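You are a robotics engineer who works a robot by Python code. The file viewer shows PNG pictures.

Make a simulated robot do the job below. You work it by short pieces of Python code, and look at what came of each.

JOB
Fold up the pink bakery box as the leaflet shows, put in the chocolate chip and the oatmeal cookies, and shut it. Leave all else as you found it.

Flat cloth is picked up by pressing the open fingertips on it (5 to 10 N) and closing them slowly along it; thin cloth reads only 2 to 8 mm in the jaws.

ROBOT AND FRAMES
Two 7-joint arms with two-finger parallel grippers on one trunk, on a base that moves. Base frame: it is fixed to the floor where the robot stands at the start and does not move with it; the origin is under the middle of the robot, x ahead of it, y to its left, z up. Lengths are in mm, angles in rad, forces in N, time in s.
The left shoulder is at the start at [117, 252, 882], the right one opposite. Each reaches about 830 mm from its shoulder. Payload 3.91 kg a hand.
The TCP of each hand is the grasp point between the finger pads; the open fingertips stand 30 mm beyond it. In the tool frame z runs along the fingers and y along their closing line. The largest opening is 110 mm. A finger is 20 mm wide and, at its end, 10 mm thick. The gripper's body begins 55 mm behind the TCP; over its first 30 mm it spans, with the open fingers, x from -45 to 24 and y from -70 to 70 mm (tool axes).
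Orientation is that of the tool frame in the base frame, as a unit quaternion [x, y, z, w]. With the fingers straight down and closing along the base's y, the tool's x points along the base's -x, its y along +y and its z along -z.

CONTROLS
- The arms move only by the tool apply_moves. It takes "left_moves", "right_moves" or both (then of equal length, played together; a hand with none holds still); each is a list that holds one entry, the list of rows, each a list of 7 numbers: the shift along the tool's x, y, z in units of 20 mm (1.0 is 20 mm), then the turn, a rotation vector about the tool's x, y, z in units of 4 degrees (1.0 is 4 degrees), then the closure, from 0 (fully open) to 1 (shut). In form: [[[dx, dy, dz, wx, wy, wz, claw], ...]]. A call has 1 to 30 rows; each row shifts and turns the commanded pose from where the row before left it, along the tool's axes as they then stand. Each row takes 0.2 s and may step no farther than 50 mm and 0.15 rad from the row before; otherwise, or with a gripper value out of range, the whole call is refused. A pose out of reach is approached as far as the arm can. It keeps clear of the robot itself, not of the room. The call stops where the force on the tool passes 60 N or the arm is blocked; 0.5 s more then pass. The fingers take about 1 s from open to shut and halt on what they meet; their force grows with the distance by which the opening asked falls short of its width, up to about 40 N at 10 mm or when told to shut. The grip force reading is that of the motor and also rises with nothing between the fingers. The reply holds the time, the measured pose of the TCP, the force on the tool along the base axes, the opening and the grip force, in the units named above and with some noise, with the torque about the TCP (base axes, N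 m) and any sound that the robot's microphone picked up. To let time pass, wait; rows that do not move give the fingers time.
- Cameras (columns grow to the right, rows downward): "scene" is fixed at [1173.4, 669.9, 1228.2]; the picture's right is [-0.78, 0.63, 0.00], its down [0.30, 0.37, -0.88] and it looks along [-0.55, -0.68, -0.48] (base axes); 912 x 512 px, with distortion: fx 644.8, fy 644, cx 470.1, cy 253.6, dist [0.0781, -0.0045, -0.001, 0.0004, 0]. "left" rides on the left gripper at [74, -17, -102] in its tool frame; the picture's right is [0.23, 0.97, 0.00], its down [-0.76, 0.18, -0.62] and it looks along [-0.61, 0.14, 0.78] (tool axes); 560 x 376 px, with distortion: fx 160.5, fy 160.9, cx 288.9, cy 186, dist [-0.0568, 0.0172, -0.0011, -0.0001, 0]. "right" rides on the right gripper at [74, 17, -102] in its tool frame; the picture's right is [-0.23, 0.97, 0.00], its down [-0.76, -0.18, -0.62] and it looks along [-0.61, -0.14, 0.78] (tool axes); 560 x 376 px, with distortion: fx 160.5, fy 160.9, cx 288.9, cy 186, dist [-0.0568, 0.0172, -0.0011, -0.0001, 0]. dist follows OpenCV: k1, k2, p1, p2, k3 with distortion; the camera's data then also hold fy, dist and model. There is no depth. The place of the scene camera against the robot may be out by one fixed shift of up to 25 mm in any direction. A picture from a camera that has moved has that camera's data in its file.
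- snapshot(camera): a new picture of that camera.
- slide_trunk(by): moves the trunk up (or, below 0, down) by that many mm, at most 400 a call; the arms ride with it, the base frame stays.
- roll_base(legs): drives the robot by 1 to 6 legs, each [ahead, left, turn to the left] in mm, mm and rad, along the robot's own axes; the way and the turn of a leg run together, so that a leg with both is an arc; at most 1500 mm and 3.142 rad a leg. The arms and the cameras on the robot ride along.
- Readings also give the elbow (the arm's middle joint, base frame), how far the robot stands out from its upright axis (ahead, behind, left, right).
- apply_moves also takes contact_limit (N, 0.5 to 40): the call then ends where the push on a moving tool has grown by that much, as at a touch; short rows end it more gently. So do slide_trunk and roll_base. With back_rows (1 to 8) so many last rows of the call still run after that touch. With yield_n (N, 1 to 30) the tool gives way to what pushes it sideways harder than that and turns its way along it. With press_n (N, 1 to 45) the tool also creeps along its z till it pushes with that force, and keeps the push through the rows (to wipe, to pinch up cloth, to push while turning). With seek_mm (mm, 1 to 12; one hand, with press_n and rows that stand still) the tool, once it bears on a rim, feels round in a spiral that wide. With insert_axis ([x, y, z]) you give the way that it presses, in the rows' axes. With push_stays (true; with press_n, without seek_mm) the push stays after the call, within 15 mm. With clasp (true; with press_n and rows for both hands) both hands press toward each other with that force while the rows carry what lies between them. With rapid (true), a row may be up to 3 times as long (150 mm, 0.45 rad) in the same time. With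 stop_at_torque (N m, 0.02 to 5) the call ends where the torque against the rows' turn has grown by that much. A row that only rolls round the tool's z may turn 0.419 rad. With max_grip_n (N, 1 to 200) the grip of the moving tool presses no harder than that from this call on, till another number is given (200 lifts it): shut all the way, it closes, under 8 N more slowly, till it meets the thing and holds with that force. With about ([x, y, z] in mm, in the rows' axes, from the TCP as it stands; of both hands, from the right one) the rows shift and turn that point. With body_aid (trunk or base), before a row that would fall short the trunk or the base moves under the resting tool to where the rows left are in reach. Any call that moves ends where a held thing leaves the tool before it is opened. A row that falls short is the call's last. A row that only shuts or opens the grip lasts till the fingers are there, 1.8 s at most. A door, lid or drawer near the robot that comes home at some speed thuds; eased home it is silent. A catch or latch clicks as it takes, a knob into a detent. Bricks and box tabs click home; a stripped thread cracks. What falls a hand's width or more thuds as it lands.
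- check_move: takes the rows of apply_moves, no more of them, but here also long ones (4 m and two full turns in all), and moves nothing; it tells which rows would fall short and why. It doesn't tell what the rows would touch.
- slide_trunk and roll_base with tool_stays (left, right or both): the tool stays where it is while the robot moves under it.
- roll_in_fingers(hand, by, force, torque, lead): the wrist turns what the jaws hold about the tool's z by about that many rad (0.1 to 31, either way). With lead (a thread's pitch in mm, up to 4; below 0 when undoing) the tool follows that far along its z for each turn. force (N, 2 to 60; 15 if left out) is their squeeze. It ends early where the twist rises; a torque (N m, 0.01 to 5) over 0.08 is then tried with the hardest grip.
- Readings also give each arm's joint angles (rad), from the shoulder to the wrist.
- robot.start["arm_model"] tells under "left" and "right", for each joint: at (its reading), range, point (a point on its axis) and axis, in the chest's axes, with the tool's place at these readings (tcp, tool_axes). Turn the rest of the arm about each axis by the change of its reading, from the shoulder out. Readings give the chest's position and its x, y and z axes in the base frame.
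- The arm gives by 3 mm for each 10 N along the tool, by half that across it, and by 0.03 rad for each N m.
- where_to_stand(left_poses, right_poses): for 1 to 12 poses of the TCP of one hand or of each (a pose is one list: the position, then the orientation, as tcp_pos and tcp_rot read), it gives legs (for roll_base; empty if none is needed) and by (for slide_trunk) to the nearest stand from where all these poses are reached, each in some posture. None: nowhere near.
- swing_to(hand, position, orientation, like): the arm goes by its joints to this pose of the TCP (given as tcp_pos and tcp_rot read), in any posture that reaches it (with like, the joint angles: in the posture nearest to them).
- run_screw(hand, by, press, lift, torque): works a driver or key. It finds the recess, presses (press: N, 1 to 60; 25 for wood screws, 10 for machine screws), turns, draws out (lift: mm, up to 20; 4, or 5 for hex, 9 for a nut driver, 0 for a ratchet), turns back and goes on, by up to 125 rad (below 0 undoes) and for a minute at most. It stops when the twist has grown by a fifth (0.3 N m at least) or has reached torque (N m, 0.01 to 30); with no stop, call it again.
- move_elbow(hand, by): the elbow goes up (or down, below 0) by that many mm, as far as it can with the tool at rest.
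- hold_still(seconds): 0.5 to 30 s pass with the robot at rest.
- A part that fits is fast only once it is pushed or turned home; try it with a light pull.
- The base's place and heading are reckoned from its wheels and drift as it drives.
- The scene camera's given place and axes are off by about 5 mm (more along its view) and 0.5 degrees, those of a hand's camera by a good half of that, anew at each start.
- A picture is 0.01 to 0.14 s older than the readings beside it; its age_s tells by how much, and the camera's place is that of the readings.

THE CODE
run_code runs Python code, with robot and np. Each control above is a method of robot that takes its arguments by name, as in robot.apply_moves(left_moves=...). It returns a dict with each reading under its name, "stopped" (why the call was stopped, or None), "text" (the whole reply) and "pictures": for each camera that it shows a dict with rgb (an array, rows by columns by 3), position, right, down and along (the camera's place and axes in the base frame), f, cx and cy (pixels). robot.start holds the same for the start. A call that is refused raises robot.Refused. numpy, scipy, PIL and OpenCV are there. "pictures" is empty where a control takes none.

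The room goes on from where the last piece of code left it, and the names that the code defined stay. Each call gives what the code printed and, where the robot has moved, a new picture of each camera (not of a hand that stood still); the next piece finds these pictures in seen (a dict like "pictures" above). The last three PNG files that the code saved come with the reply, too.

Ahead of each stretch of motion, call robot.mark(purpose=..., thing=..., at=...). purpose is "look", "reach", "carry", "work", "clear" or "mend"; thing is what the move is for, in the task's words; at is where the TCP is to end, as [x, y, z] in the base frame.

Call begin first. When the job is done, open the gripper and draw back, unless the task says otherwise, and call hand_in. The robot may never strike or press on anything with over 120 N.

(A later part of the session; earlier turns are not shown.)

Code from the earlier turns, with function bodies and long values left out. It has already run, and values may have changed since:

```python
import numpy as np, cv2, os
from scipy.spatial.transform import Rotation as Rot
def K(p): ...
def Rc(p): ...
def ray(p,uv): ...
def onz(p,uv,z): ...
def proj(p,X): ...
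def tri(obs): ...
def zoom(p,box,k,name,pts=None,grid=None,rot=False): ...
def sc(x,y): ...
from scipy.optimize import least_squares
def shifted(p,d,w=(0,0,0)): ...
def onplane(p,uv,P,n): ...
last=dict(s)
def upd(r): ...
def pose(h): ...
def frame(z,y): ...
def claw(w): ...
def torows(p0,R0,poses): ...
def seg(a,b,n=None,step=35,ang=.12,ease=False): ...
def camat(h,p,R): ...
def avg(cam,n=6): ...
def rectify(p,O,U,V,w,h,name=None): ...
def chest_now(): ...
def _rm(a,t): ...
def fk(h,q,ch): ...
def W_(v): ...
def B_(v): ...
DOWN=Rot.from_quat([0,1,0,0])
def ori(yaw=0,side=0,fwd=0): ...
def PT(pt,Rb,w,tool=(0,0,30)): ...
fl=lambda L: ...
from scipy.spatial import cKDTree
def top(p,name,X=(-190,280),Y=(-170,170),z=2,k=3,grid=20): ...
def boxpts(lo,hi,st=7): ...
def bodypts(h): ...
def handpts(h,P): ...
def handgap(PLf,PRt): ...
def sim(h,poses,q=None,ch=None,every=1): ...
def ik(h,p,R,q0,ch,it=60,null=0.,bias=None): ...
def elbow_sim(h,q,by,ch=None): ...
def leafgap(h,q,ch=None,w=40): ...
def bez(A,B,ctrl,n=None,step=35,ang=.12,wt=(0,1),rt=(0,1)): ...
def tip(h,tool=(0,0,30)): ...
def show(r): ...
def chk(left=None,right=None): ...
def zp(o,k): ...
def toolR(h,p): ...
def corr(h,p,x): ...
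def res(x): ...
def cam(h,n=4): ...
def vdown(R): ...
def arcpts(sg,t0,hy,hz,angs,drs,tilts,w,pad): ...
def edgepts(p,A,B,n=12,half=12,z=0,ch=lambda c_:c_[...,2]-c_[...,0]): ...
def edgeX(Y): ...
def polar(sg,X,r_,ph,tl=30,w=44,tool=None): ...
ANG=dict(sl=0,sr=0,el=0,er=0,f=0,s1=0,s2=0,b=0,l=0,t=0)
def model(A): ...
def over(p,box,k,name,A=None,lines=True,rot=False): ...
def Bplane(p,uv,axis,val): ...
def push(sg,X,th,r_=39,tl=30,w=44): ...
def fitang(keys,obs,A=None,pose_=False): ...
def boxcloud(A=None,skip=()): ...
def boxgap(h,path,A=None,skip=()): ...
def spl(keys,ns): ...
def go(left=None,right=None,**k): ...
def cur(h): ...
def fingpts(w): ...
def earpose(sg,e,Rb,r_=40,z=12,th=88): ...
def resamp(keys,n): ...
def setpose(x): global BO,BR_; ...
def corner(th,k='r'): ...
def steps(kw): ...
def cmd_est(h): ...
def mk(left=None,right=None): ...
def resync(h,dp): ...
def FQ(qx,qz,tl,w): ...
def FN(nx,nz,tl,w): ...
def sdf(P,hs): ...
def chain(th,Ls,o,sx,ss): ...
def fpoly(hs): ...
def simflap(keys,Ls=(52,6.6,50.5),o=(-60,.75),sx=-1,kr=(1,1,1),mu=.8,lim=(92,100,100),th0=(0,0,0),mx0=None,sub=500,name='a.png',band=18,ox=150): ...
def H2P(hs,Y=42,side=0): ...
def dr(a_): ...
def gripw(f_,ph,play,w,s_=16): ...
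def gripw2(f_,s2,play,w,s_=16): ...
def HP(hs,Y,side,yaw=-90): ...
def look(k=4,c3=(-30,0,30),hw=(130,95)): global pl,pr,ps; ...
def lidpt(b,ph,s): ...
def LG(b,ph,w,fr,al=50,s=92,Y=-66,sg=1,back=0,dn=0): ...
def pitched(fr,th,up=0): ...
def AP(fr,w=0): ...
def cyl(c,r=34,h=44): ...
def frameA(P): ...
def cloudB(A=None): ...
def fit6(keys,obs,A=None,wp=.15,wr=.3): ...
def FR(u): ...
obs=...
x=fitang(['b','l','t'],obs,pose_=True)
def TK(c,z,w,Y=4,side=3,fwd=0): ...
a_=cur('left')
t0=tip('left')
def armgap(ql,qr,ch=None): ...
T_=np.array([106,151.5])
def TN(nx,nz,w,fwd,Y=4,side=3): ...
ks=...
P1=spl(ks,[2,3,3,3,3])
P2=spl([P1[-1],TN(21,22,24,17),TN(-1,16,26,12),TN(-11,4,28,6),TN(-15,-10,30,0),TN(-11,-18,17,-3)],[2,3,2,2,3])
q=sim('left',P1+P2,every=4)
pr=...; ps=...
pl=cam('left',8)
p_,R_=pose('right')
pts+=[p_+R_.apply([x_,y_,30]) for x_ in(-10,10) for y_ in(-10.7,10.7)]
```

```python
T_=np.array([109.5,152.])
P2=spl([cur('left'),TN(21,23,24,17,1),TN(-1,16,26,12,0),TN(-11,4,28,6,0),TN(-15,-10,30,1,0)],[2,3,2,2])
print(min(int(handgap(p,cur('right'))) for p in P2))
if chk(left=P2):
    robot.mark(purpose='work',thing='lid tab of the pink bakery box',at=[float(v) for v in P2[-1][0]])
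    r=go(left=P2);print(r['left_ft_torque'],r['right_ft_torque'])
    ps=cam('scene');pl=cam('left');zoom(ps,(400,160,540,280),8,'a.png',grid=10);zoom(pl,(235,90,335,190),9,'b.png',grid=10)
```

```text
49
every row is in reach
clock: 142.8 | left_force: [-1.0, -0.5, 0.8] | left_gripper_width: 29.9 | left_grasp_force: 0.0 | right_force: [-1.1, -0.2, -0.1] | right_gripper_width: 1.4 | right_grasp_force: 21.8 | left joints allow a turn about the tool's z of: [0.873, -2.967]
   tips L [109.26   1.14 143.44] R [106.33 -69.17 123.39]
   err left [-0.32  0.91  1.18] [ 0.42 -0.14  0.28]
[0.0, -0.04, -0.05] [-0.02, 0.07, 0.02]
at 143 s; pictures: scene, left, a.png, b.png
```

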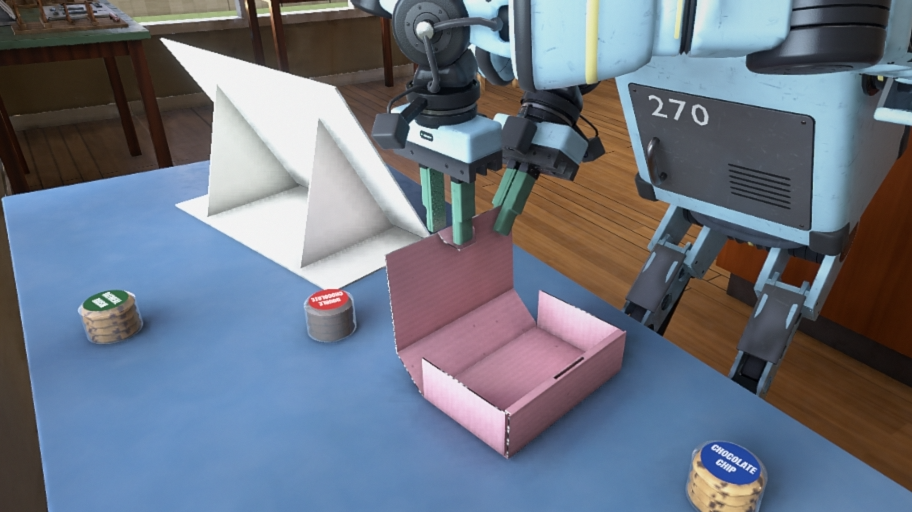

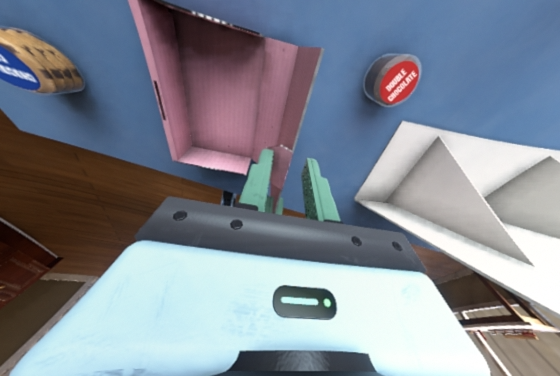

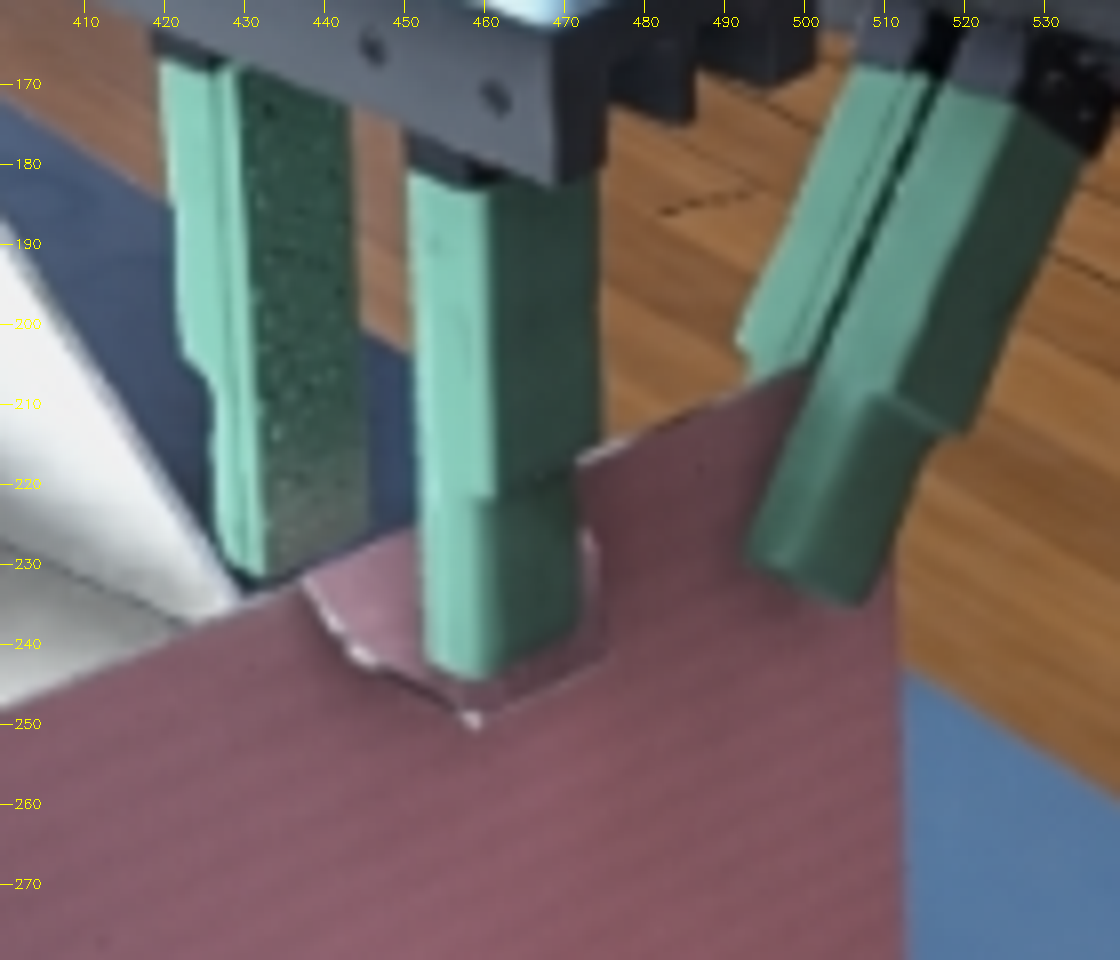

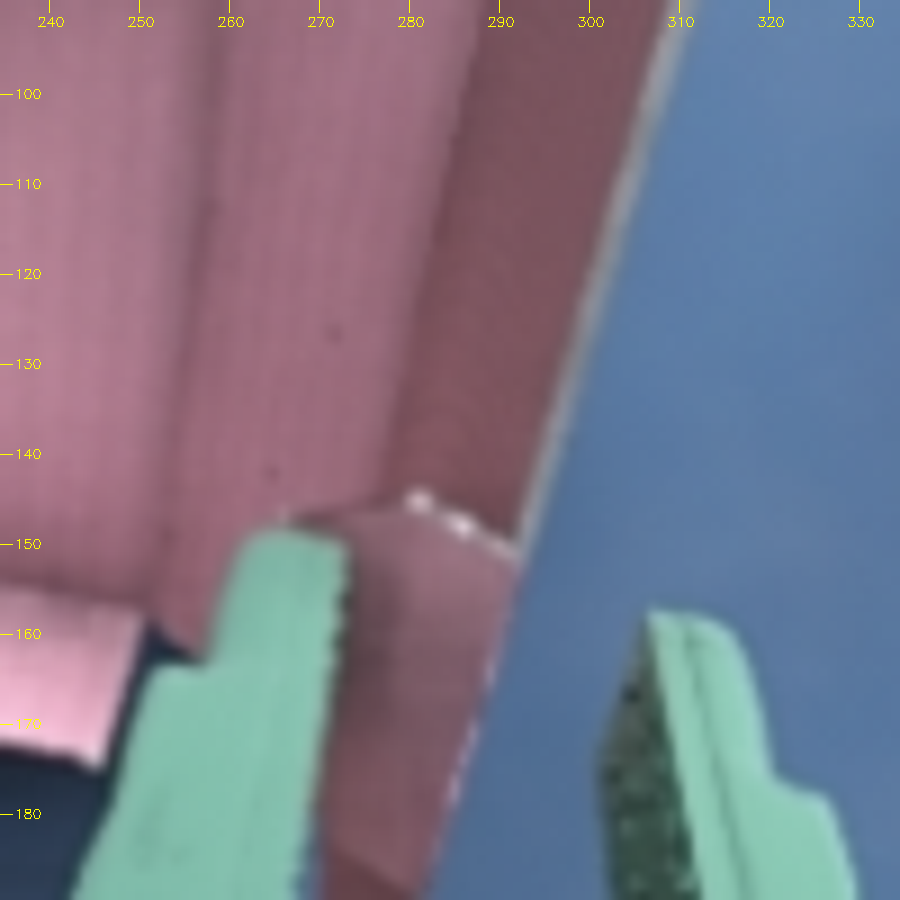

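```python
P2=spl([cur('left'),TN(-8.5,-20,18,-2,0)],[4]);P2+=[P2[-1]]
P2+=spl([P2[-1],TN(-15,-6,26,0,0),TN(-18,18,30,3,3)],[2,2])
print(min(int(handgap(p,cur('right'))) for p in P2))
if chk(left=P2):
    robot.mark(purpose='work',thing='lid tab of the pink bakery box',at=[float(v) for v in P2[-1][0]])
    r=go(left=P2)
    ps=cam('scene');pl=cam('left');pr=cam('right');zoom(ps,(400,160,540,280),8,'a.png',grid=10);zoom(pl,(235,90,335,190),9,'b.png',grid=10);zoom(pr,(270,130,370,220),9,'c.png',grid=10)
```

```text
48
every row is in reach
clock: 145.0 | left_force: [0.1, 0.3, 0.8] | left_gripper_width: 30.2 | left_grasp_force: 0.0 | right_force: [-0.1, 0.1, 0.5] | right_gripper_width: 1.4 | right_grasp_force: 21.8 | left joints allow a turn about the tool's z of: [0.873, -3.84]
   tips L [104.95   3.38 172.07] R [106.42 -69.23 123.82]
   err left [-1.47  0.2   1.3 ] [0.33 0.15 0.45]
at 145 s; pictures: scene, left, a.png, b.png, c.png
```

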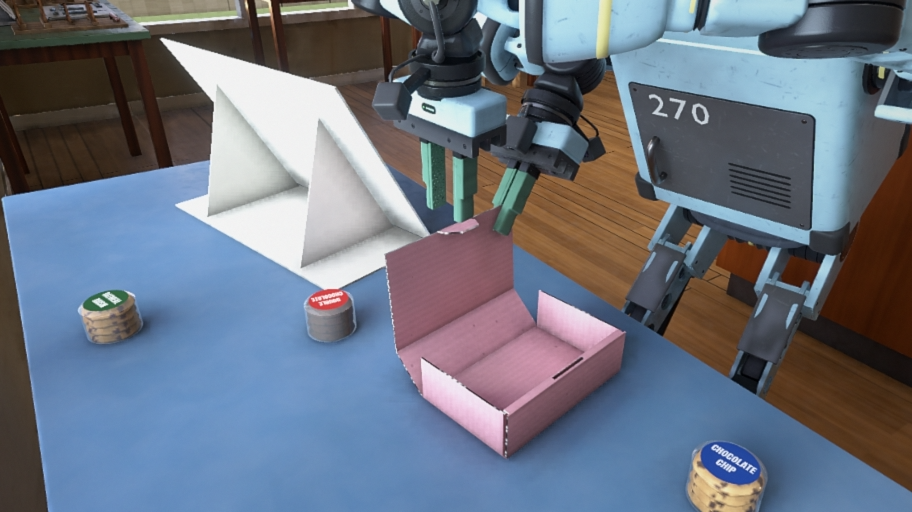

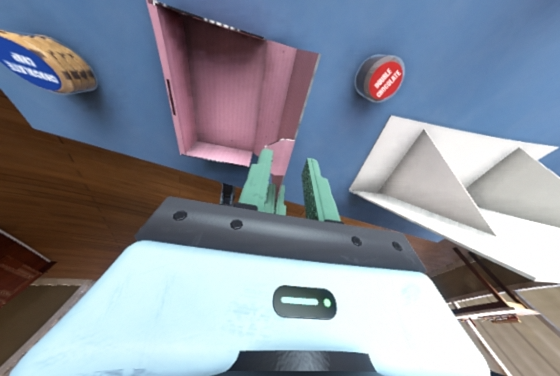

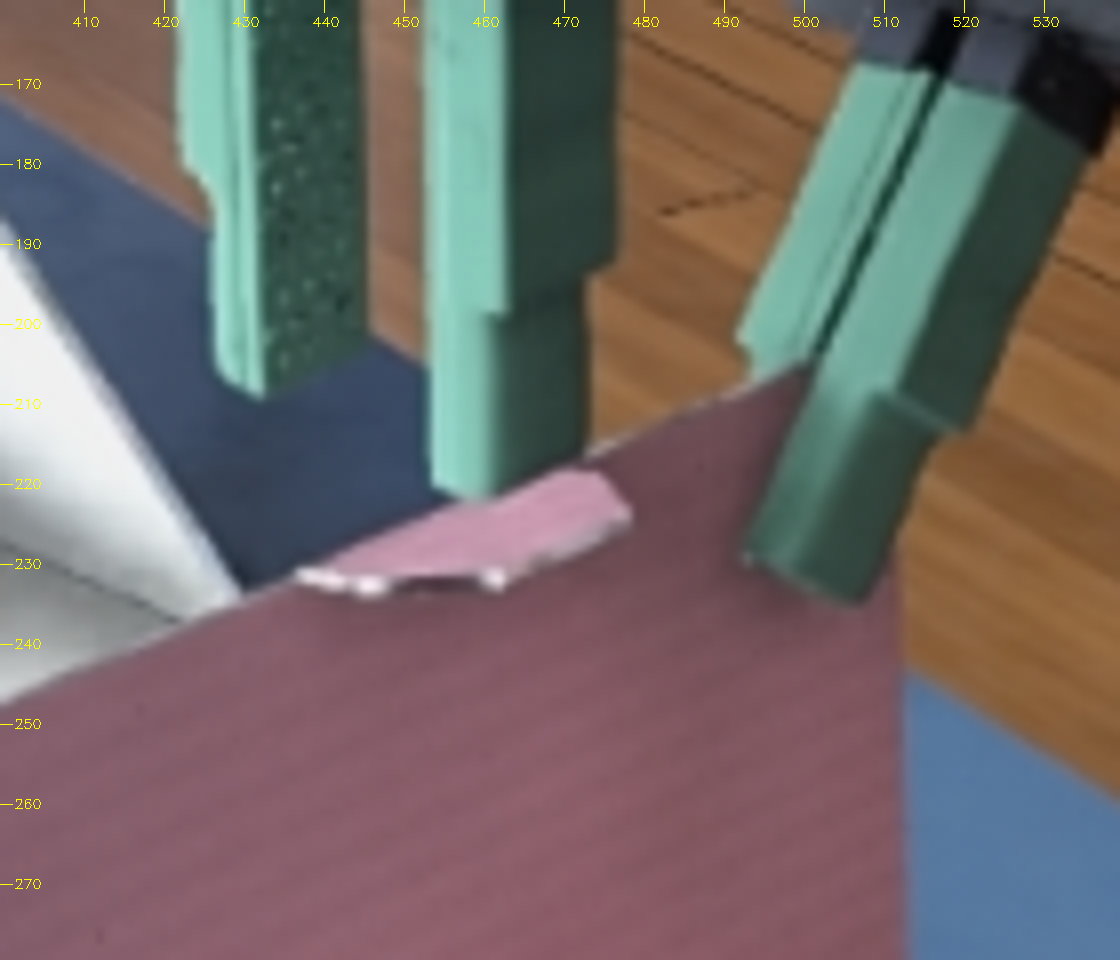

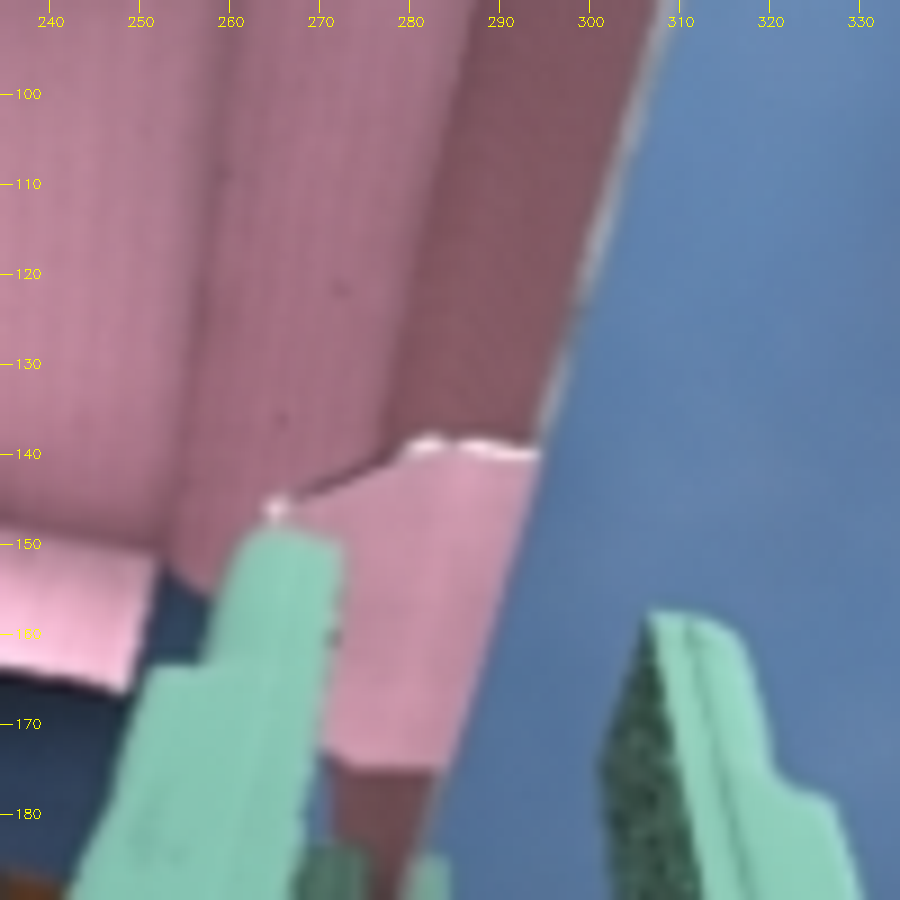

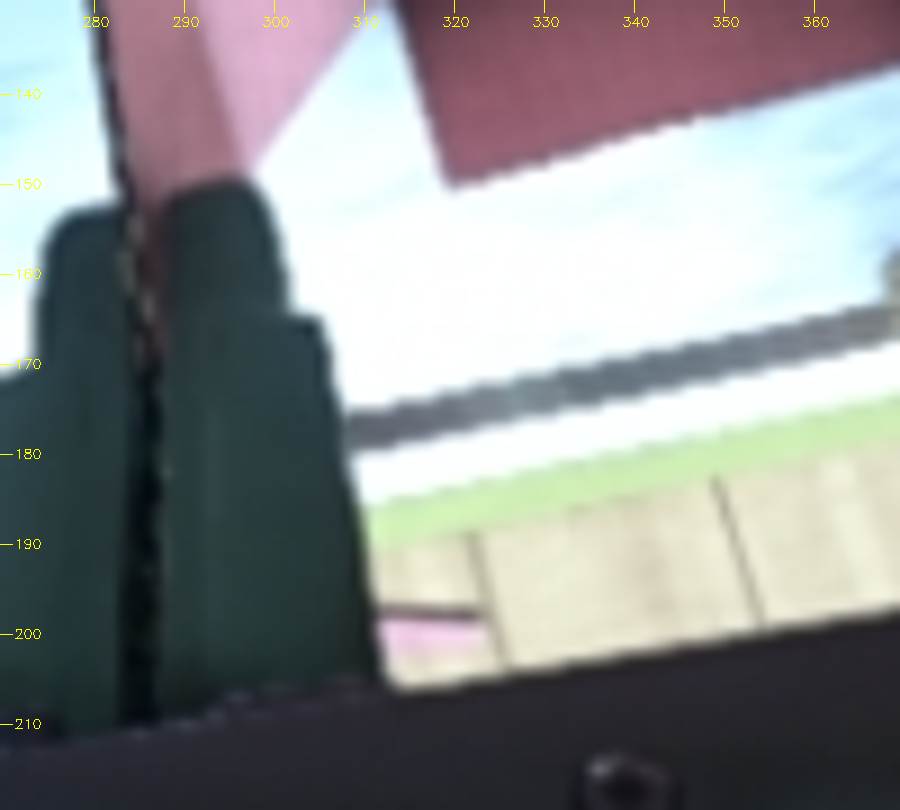

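```python
a1=B_(tri([(pl,(294.3,140)),(ps,(436.5,228.3))])[0]);a2=B_(tri([(pl,(265.2,146)),(ps,(460.5,229))])[0]);print(a1,a2,np.degrees(np.arctan2(a2[2]-a1[2],a2[0]-a1[0]))-86)
ANG['t']=80
cb=B_([740,493,779.5]);print(cb)
PLl=spl([cur('left'),PT([60,0,195],ori(-78,2,3),45),PT([-90,-8,175],ori(-45,0,3),75),PT([cb[0]+4,cb[1],80],ori(-10),92)],[3,4,6])
p0,R0,_=cur('right');zb=R0.apply([0,0,-1.])
PRr=spl([cur('right'),(p0+3*zb,R0,20),(p0+48*zb,R0,26),(p0+80*zb+[-5,-25,10],R0,26)],[2,3,3])
print(boxgap('left',PLl),boxgap('right',PRr),[int(handgap(a,PRr[min(i,len(PRr)-1)])) for i,a in enumerate(PLl)],steps(mk(PLl,PRr)))
sim('left',PLl,every=4);sim('right',PRr,every=4)
if chk(left=PLl,right=PRr):
    robot.mark(purpose='reach',thing='chocolate chip cookies',at=[float(v) for v in PLl[-1][0]])
    r=go(left=PLl,right=PRr)
    ps=cam('scene');pl=cam('left');pr=cam('right');over(ps,(350,150,800,512),3,'a.png');zoom(pl,(200,60,400,220),5,'b.png',grid=10)
```

```text
[108.44  19.79 154.41] [ 82.32  10.02 159.28] 83.42928488159811
[-217.49  -14.69    0.  ]
[23, 36, 37, 38, 58, 94, 123, 116, 112, 113, 118, 127, 136] [1, 5, 7, 8, 15, 28, 43, 58] [71, 77, 81, 87, 98, 123, 157, 191, 209, 224, 235, 244, 251] {'left_moves': (44, np.float64(0.162)), 'right_moves': (19, np.float64(0.0))}
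  left 0 [ 2.41 -0.05 -1.76  1.    2.   -1.54 -2.09] 0.0 elbow [ 586.  421. 1174.] leaf [446. 229. 140.]
  left 4 [ 2.49  0.28 -1.83  1.36  2.   -1.47 -1.65] 0.0 elbow [ 564.  530. 1196.] leaf [556. 333. 247.]
  left 8 [ 2.53  0.6  -1.97  1.6   1.93 -1.38 -1.23] 0.0 elbow [ 516.  626. 1189.] leaf [614. 441. 395.]
  left 12 [ 2.47  0.73 -2.1   1.65  1.82 -1.28 -0.94] 0.0 elbow [ 497.  660. 1161.] leaf [614. 490. 466.]
  right 0 [ 2.34  0.45 -1.81  2.22 -2.16  1.45 -1.24] 0.0 elbow [ 632. -156. 1145.] leaf [141. 121. 136.]
  right 4 [ 2.41  0.46 -1.74  2.31 -2.05  1.51 -1.21] 0.0 elbow [ 625. -159. 1169.] leaf [160. 147. 157.]
  right 7 [ 2.49  0.55 -1.66  2.42 -1.93  1.55 -1.21] 0.0 elbow [ 608. -188. 1190.] leaf [189. 181. 170.]
every row is in reach
Traceback (most recent call last):
  File "code103", line 12, in <module>
    r=go(left=PLl,right=PRr)
  File "code39", line 10, in go
    r=upd(robot.apply_moves(**mk(left,right),**k));show(r)
          ~~~~~~~~~~~~~~~~~^^^^^^^^^^^^^^^^^^^^^^
Refused: row 5 steps farther than a row can; nothing moved
at 145 s; pictures: scene
```

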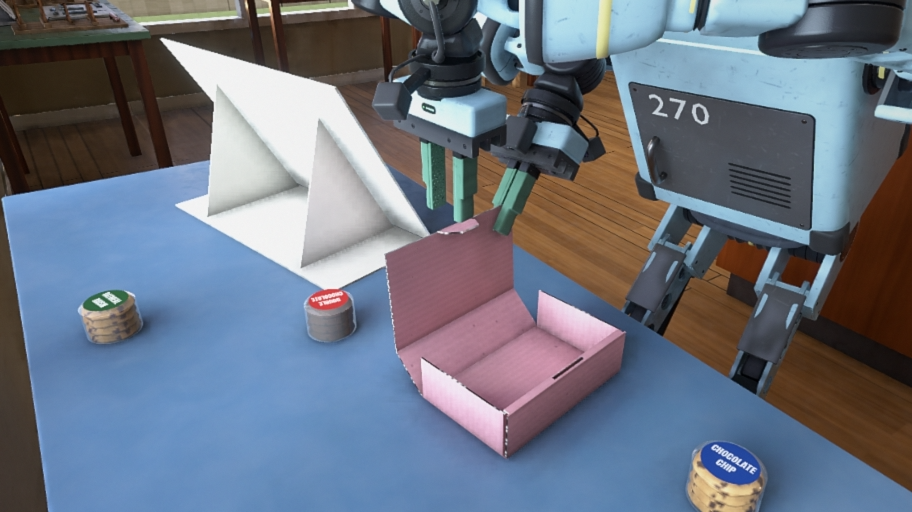

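```python
ANG['t']=83
PLl=spl([cur('left'),PT([60,0,195],ori(-78,2,3),45),PT([-90,-8,175],ori(-45,0,3),75),PT([cb[0]+4,cb[1],80],ori(-10),92)],[3,5,6]);print(steps(mk(PLl,PRr)))
robot.mark(purpose='reach',thing='chocolate chip cookies',at=[float(v) for v in PLl[-1][0]])
r=go(left=PLl,right=PRr)
ps=cam('scene');pl=cam('left');pr=cam('right');over(ps,(350,150,800,512),3,'a.png')
a=np.linspace(0,2*np.pi,24,endpoint=False);ring=lambda c,r_,z:np.c_[c[0]+r_*np.cos(a),c[1]+r_*np.sin(a),0*a+z]
zoom(pl,(200,60,400,220),5,'b.png',grid=10,pts=proj(pl,np.vstack([ring((740,493),32,822.5),ring((740,493),32,779.5)])))
```

```text
{'left_moves': (34, np.float64(0.124)), 'right_moves': (19, np.float64(0.0))}
clock: 148.4 | left_force: [-0.3, -0.5, 0.4] | left_gripper_width: 91.7 | left_grasp_force: 0.1 | right_force: [0.4, 0.8, -0.4] | right_gripper_width: 26.2 | right_grasp_force: 0.0 | left joints allow a turn about the tool's z of: [2.094, -4.014] | right joints allow a turn about the tool's z of: [4.363, -1.92]
   tips L [-212.16  -14.51   83.  ] R [ 135.36 -124.52  195.83]
   err left [1.22 0.02 3.  ] [ 0.3  -0.2   0.28]
   err right [-0.28  1.03 -1.04] [ 0.02  0.12 -0.43]
at 148 s; pictures: scene, right, left, a.png, b.png
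```

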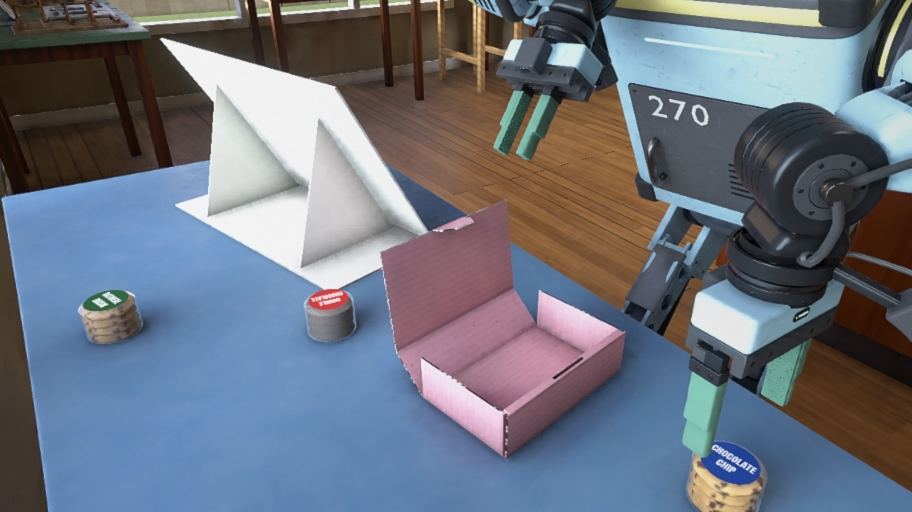

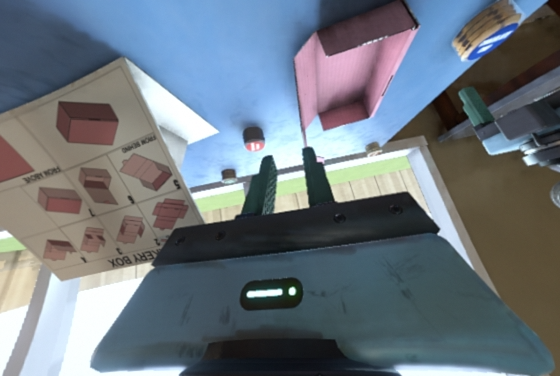

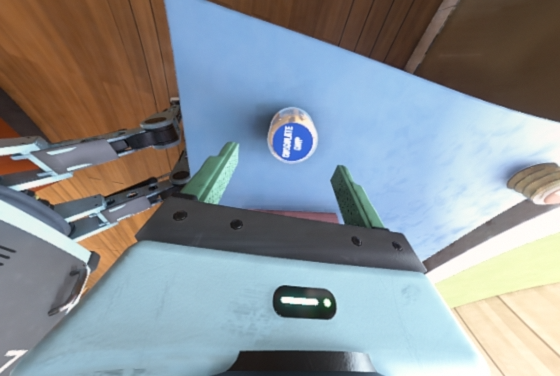

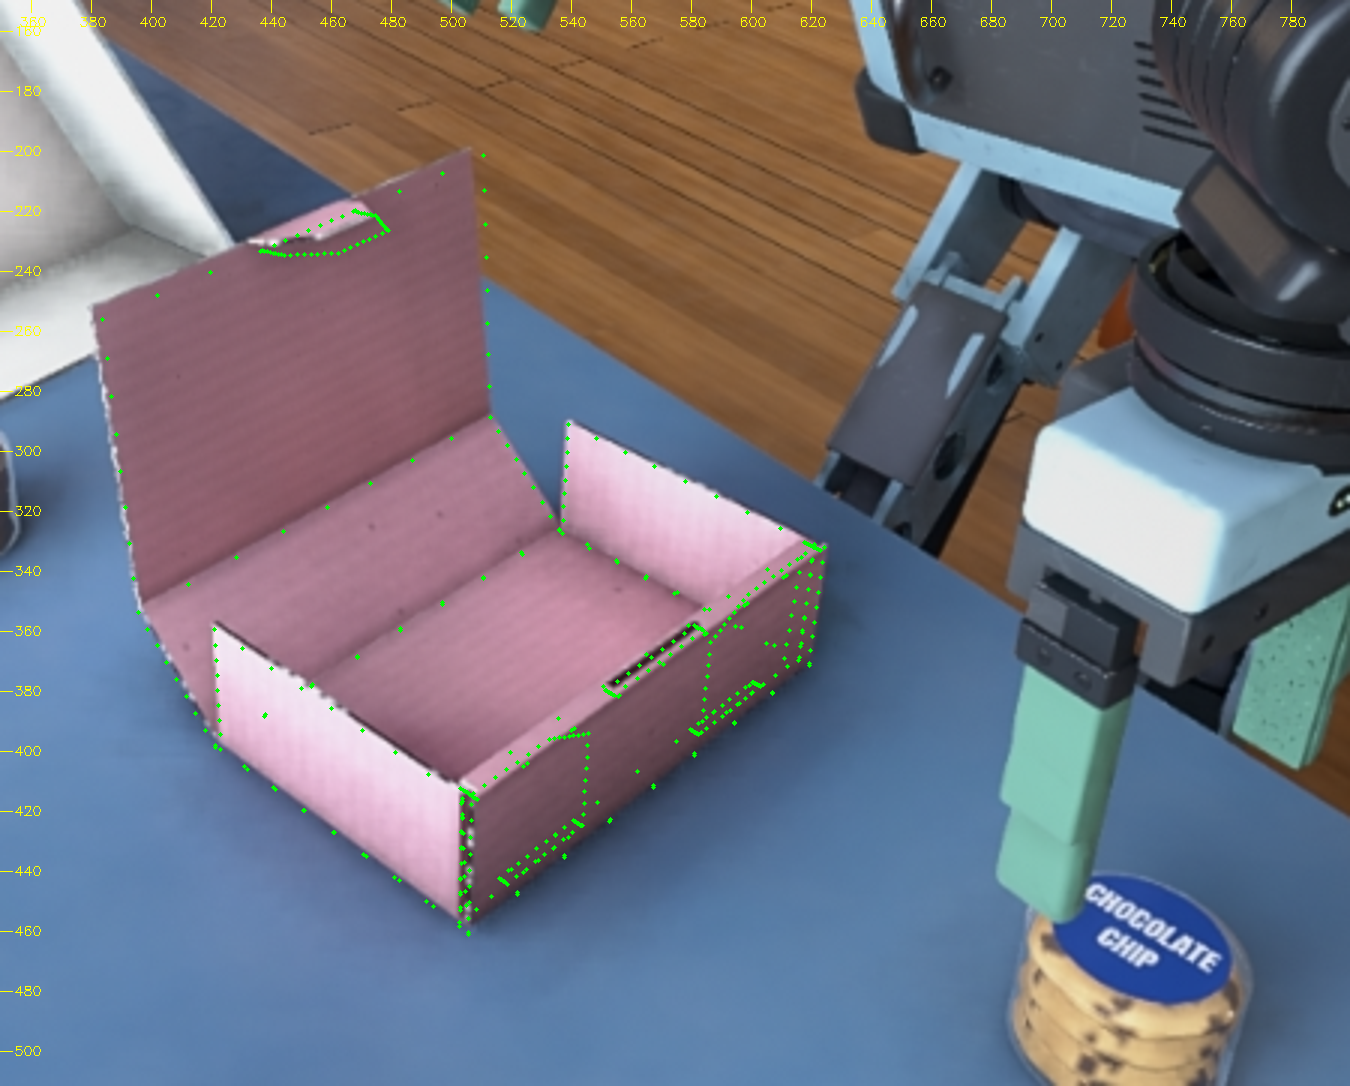

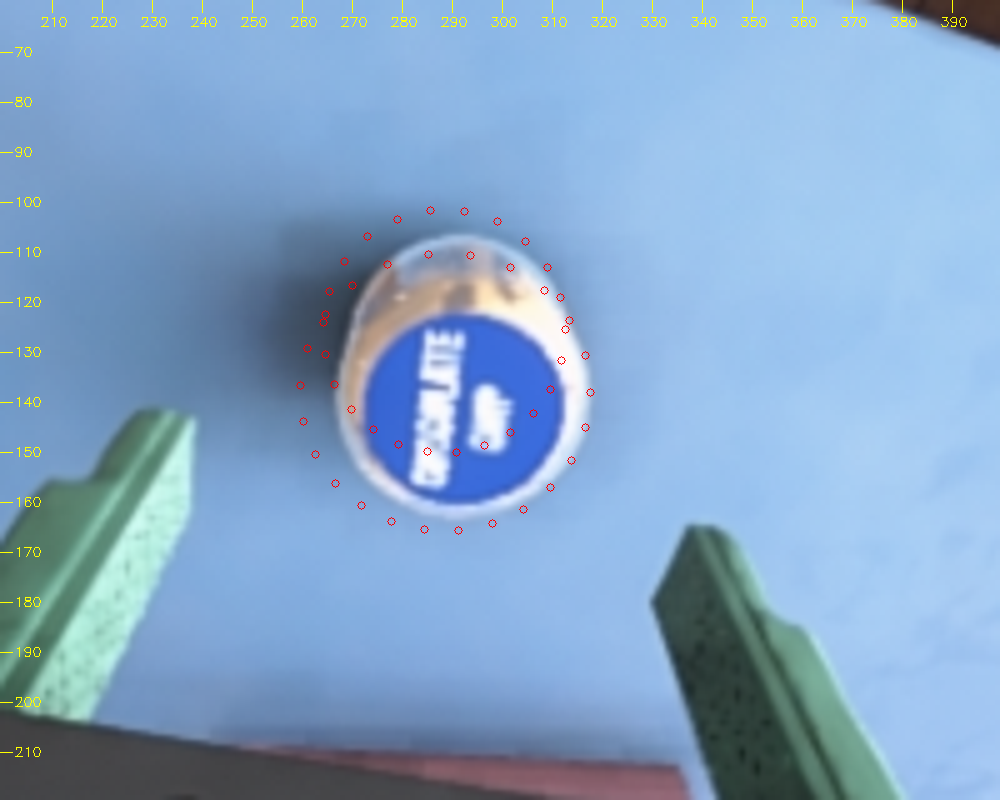

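```python
X=tri([(pl,(292.3,141.3)),(ps,(730.5,462))]);print(X)
def silh(p,c,r_,zt):
    a=np.linspace(0,2*np.pi,90);P=np.vstack([np.c_[c[0]+r_*np.cos(a),c[1]+r_*np.sin(a),0*a+z] for z in(780.5,zt)]);u=proj(p,P);return np.r_[u.min(0),u.max(0)]
f_=least_squares(lambda x:silh(pl,x[:2],x[2],X[0][2]-2)-[266.3,106.5,317.7,163.5],[742,492,28.]);print(f_.x,f_.fun)
cb=B_([*f_.x[:2],779.5]);print(cb)
g=PT([cb[0]-.5,cb[1],20],ori(-10),76)
PLl=spl([cur('left'),PT([cb[0]-.5,cb[1],48],ori(-10),84),g],[2,3])+[(g[0],g[1],0)]
robot.mark(purpose='reach',thing='chocolate chip cookies',at=[float(v) for v in g[0]])
r=go(left=PLl,max_grip_n=12)
```

```text
(array([744.27, 492.04, 822.01]), [0.8078987702632969, 0.8078987702633411])
[744.17 491.66  28.7 ] [ 0.19 -0.22 -0.19  0.22]
[-215.77  -10.66    0.  ]
clock: 151.3 | left_force: [0.9, -0.9, 0.6] | left_gripper_width: 57.0 | left_grasp_force: 10.9 | right_force: [-1.3, -0.5, -0.2] | right_gripper_width: 26.2 | right_grasp_force: 0.2 | left joints allow a turn about the tool's z of: [2.094, -4.014]
   tips L [-214.73   -9.82   20.7 ] R [ 135.16 -124.5   195.73]
   err left [1.54 0.84 0.7 ] [0.   0.   0.12]
at 151 s; pictures: scene, left
```

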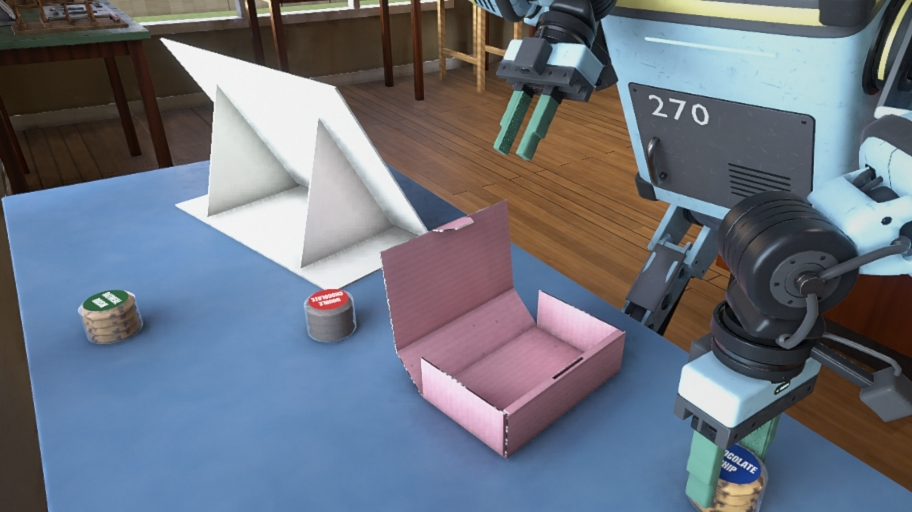

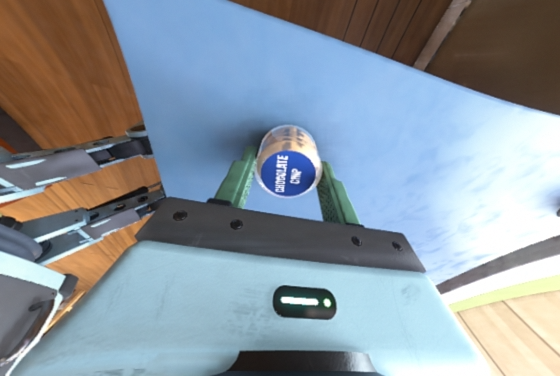

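```python
ANG.update(b=43,l=39)
PLl=spl([cur('left'),PT([-203,-12,70],ori(-4),0),PT([-120,-25,100],ori(14),0),PT([-12,-40,92],ori(32),0),PT([1,-42,55],ori(35),0),PT([1,-42,21.5],ori(35),0)],[3,3,4,2,3])
print(boxgap('left',[(p,R,70) for p,R,w in PLl]),min(int(handgap(a,cur('right'))) for a in PLl),steps(mk(PLl)))
T=boxcloud(skip=('base',));print([int(T.query(cyl(p[:2],29,43)+[0,0,p[2]-g[0][2]])[0].min()) for p,R,w in PLl])
if chk(left=PLl):
    robot.mark(purpose='carry',thing='chocolate chip cookies',at=[float(v) for v in PLl[-1][0]])
    r=go(left=PLl+[PLl[-1]])
    ps=cam('scene');pl=cam('left');pr=cam('right');zoom(ps,(350,150,700,470),3,'a.png')
```

```text
[131, 134, 131, 117, 86, 61, 47, 45, 42, 40, 24, 7, 6, 3, 2] 55 {'left_moves': (35, np.float64(0.12))}
[125, 120, 114, 95, 66, 41, 26, 25, 22, 22, 20, 19, 19, 19, 19]
every row is in reach
clock: 154.7 | left_force: [0.1, -0.2, -0.1] | left_gripper_width: 56.5 | left_grasp_force: 10.9 | right_force: [-0.3, -0.8, 0.1] | right_gripper_width: 26.2 | right_grasp_force: 0.0 | left joints allow a turn about the tool's z of: [3.142, -2.967]
   tips L [  0.82 -41.72  21.9 ] R [ 135.17 -124.4   195.73]
   err left [-0.28 -0.01  0.4 ] [ 0.55 -0.19  0.3 ]
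at 155 s; pictures: scene, left, a.png
```

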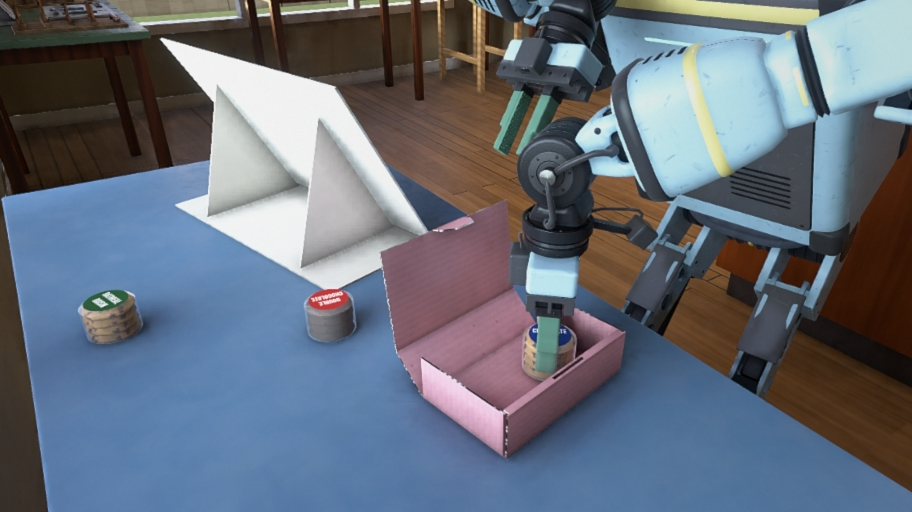

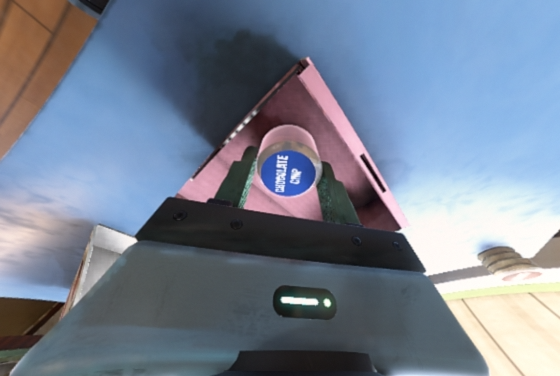

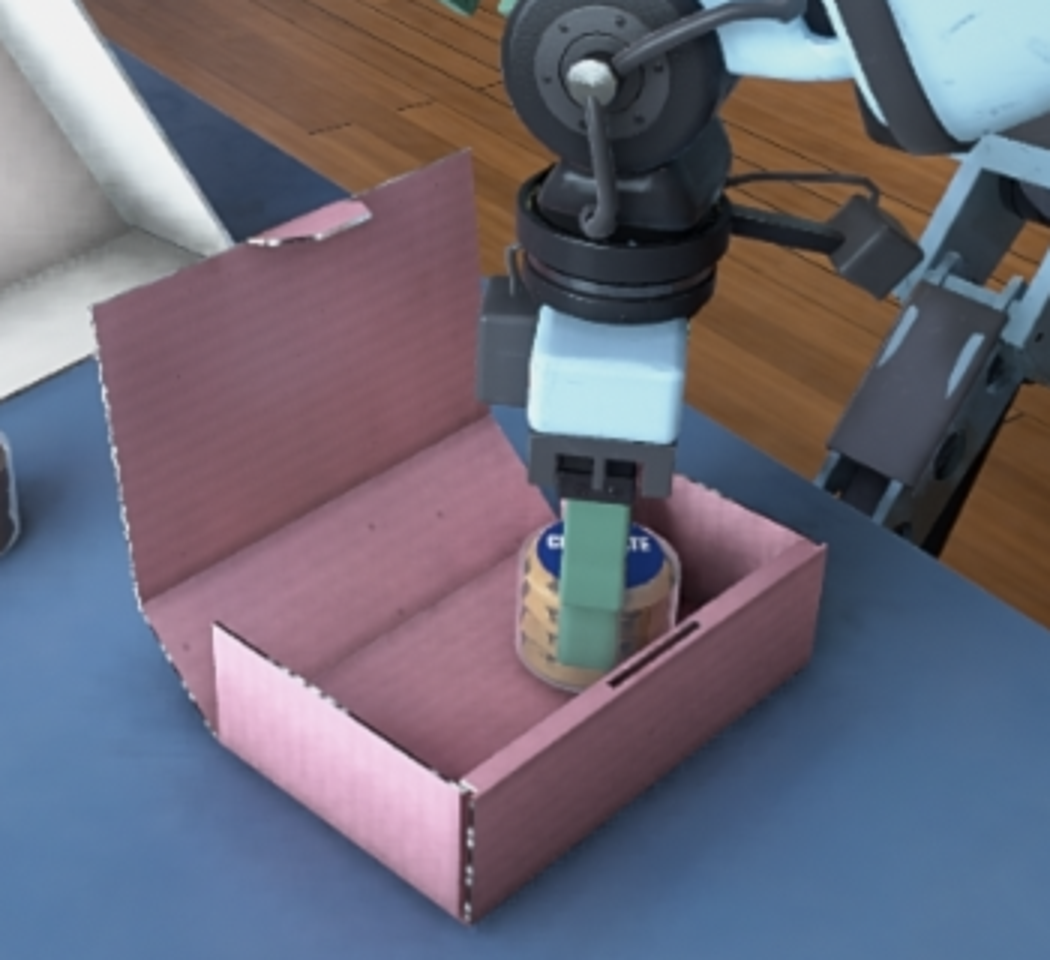

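```python
pr=cam('right',8);zoom(pr,(210,155,250,195),20,'c.png',grid=5);zoom(ps,(65,280,155,355),10,'a.png',grid=10,pts=proj(ps,np.vstack([ring((1080,-107),28.7,821),ring((1080,-107),28.7,780)])) if False else None)
print(onz(ps,(107,299.5),822),proj(pr,np.array([[1080,-107,822.]])))
def moved(d):
    "d=(dx,dy,dth) in world; returns function on points and the rotation"
    b=np.array([*last['robot x, y, heading'][:2],0]);Rz=Rot.from_euler('z',d[2]);return (lambda p:b+[d[0],d[1],0]+Rz.apply(p-b)),Rz
def chm(d):
    f,Rz=moved(d);c=chest_now();return (f(c[0]),Rz.as_matrix()@c[1])
def WP(p,az,tl,w,tool=(0,0,30)):
    R=Rot.from_euler('z',az,degrees=True)*Rot.from_euler('y',-tl,degrees=True)*DOWN;return (np.array(p,float)-R.apply(tool),R,w)
LID=boxcloud()
def armbox(h,q,ch,T=None):
    T=T or LID;P=fk(h,q,ch)[2];t=np.linspace(0,1,20)[:,None]
    return round(min(T.query(P[1]+(P[3]-P[1])*t)[0].min()-72,T.query(P[4]+(P[5]-P[4])*(1.2*t-.2))[0].min()-66))
OAT=np.array([1080,-107.])
for d in[(40,-20,-.6),(60,0,-.6),(80,0,-.5),(100,0,-.45),(120,20,-.45),(120,-30,-.35),(150,0,-.35),(100,40,-.6),(130,40,-.55)]:
    ch=chm(d);f,Rz=moved(d);out=[]
    for tl in(35,45):
        G=WP([*OAT,803],-33,tl,84,tool=(0,0,20));q=np.array(last['left_joint angles']);c_=cur('left')
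        for p,R,w in seg((f(c_[0]+[0,0,150]),Rz*c_[1],0),G): q,e,P=ik('left',p,R,q,ch)
        out.append((tl,round(e),q.round(2).tolist(),P[3].round().tolist(),leafgap('left',q,ch).tolist(),armbox('left',q,ch)))
    print(d,'R leaf',leafgap('right',last['right_joint angles'],ch));[print('   ',o) for o in out]
print([ (tl,handpts('left',WP([*OAT,803],-33,tl,84,tool=(0,0,20)))[:,2].min()-779.5) for tl in(35,40,45)])
```

```text
[1075.24 -104.6   822.  ] [[229.26 182.34]]
(40, -20, -0.6) R leaf [412. 289. 137.]
    (35, 46, [1.99, 0.04, -1.97, 0.33, 1.77, -0.74, 0.29], [725.0, 171.0, 1028.0], [142.0, 64.0, 117.0], 27)
    (45, 2, [1.95, -0.04, -2.02, 0.19, 1.79, -0.55, 0.25], [709.0, 151.0, 1014.0], [127.0, 54.0, 116.0], 13)
(60, 0, -0.6) R leaf [392. 269. 117.]
    (35, 39, [1.99, -0.01, -2.0, 0.33, 1.76, -0.75, 0.35], [737.0, 178.0, 1030.0], [146.0, 68.0, 119.0], 27)
    (45, 0, [2.0, -0.01, -2.12, 0.37, 1.68, -0.54, 0.51], [736.0, 177.0, 1028.0], [146.0, 65.0, 117.0], 26)
(80, 0, -0.5) R leaf [329. 227.  74.]
    (35, 56, [1.92, -0.25, -1.9, 0.03, 1.78, -0.8, 0.16], [704.0, 158.0, 1012.0], [135.0, 60.0, 116.0], 10)
    (45, 20, [1.91, -0.24, -2.01, 0.09, 1.75, -0.58, 0.27], [706.0, 163.0, 1005.0], [138.0, 63.0, 117.0], 4)
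(100, 0, -0.45) R leaf [289. 198.  46.]
    (35, 52, [1.92, -0.32, -1.92, 0.03, 1.77, -0.8, 0.19], [709.0, 161.0, 1013.0], [136.0, 62.0, 117.0], 11)
    (45, 12, [1.91, -0.31, -2.02, 0.09, 1.73, -0.58, 0.31], [711.0, 165.0, 1006.0], [139.0, 62.0, 116.0], 5)
(120, 20, -0.45) R leaf [269. 179.  35.]
    (35, 48, [1.93, -0.34, -1.99, 0.08, 1.78, -0.8, 0.28], [725.0, 177.0, 1015.0], [147.0, 70.0, 119.0], 15)
    (45, 6, [1.96, -0.29, -2.14, 0.26, 1.66, -0.57, 0.55], [740.0, 191.0, 1019.0], [157.0, 72.0, 116.0], 15)
(120, -30, -0.35) R leaf [231. 162.  15.]
    (35, 39, [2.0, -0.26, -2.03, 0.36, 1.73, -0.75, 0.4], [745.0, 186.0, 1032.0], [153.0, 71.0, 118.0], 27)
    (45, 0, [1.99, -0.28, -2.14, 0.37, 1.64, -0.55, 0.54], [741.0, 182.0, 1028.0], [149.0, 67.0, 117.0], 24)
(150, 0, -0.35) R leaf [202. 134.   2.]
    (35, 33, [2.04, -0.3, -2.13, 0.45, 1.73, -0.73, 0.55], [770.0, 208.0, 1043.0], [169.0, 82.0, 121.0], 35)
    (45, 0, [2.02, -0.33, -2.2, 0.44, 1.57, -0.56, 0.73], [764.0, 201.0, 1036.0], [163.0, 75.0, 117.0], 27)
(100, 40, -0.6) R leaf [352. 230.  77.]
    (35, 28, [2.05, -0.06, -2.15, 0.45, 1.76, -0.72, 0.55], [771.0, 205.0, 1045.0], [167.0, 79.0, 118.0], 37)
    (45, 0, [2.04, -0.07, -2.22, 0.48, 1.58, -0.55, 0.77], [768.0, 203.0, 1040.0], [165.0, 76.0, 117.0], 32)
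(130, 40, -0.55) R leaf [303. 192.  40.]
    (35, 15, [1.96, -0.27, -2.05, 0.11, 1.79, -0.8, 0.36], [750.0, 173.0, 1020.0], [138.0, 68.0, 124.0], 15)
    (45, 0, [2.09, -0.11, -2.28, 0.62, 1.48, -0.55, 0.96], [792.0, 214.0, 1056.0], [174.0, 81.0, 117.0], 41)
[(35, np.float64(9.572715193599606)), (40, np.float64(9.411679471944808)), (45, np.float64(9.357864376269049))]
at 155 s; pictures: c.png, a.png
```

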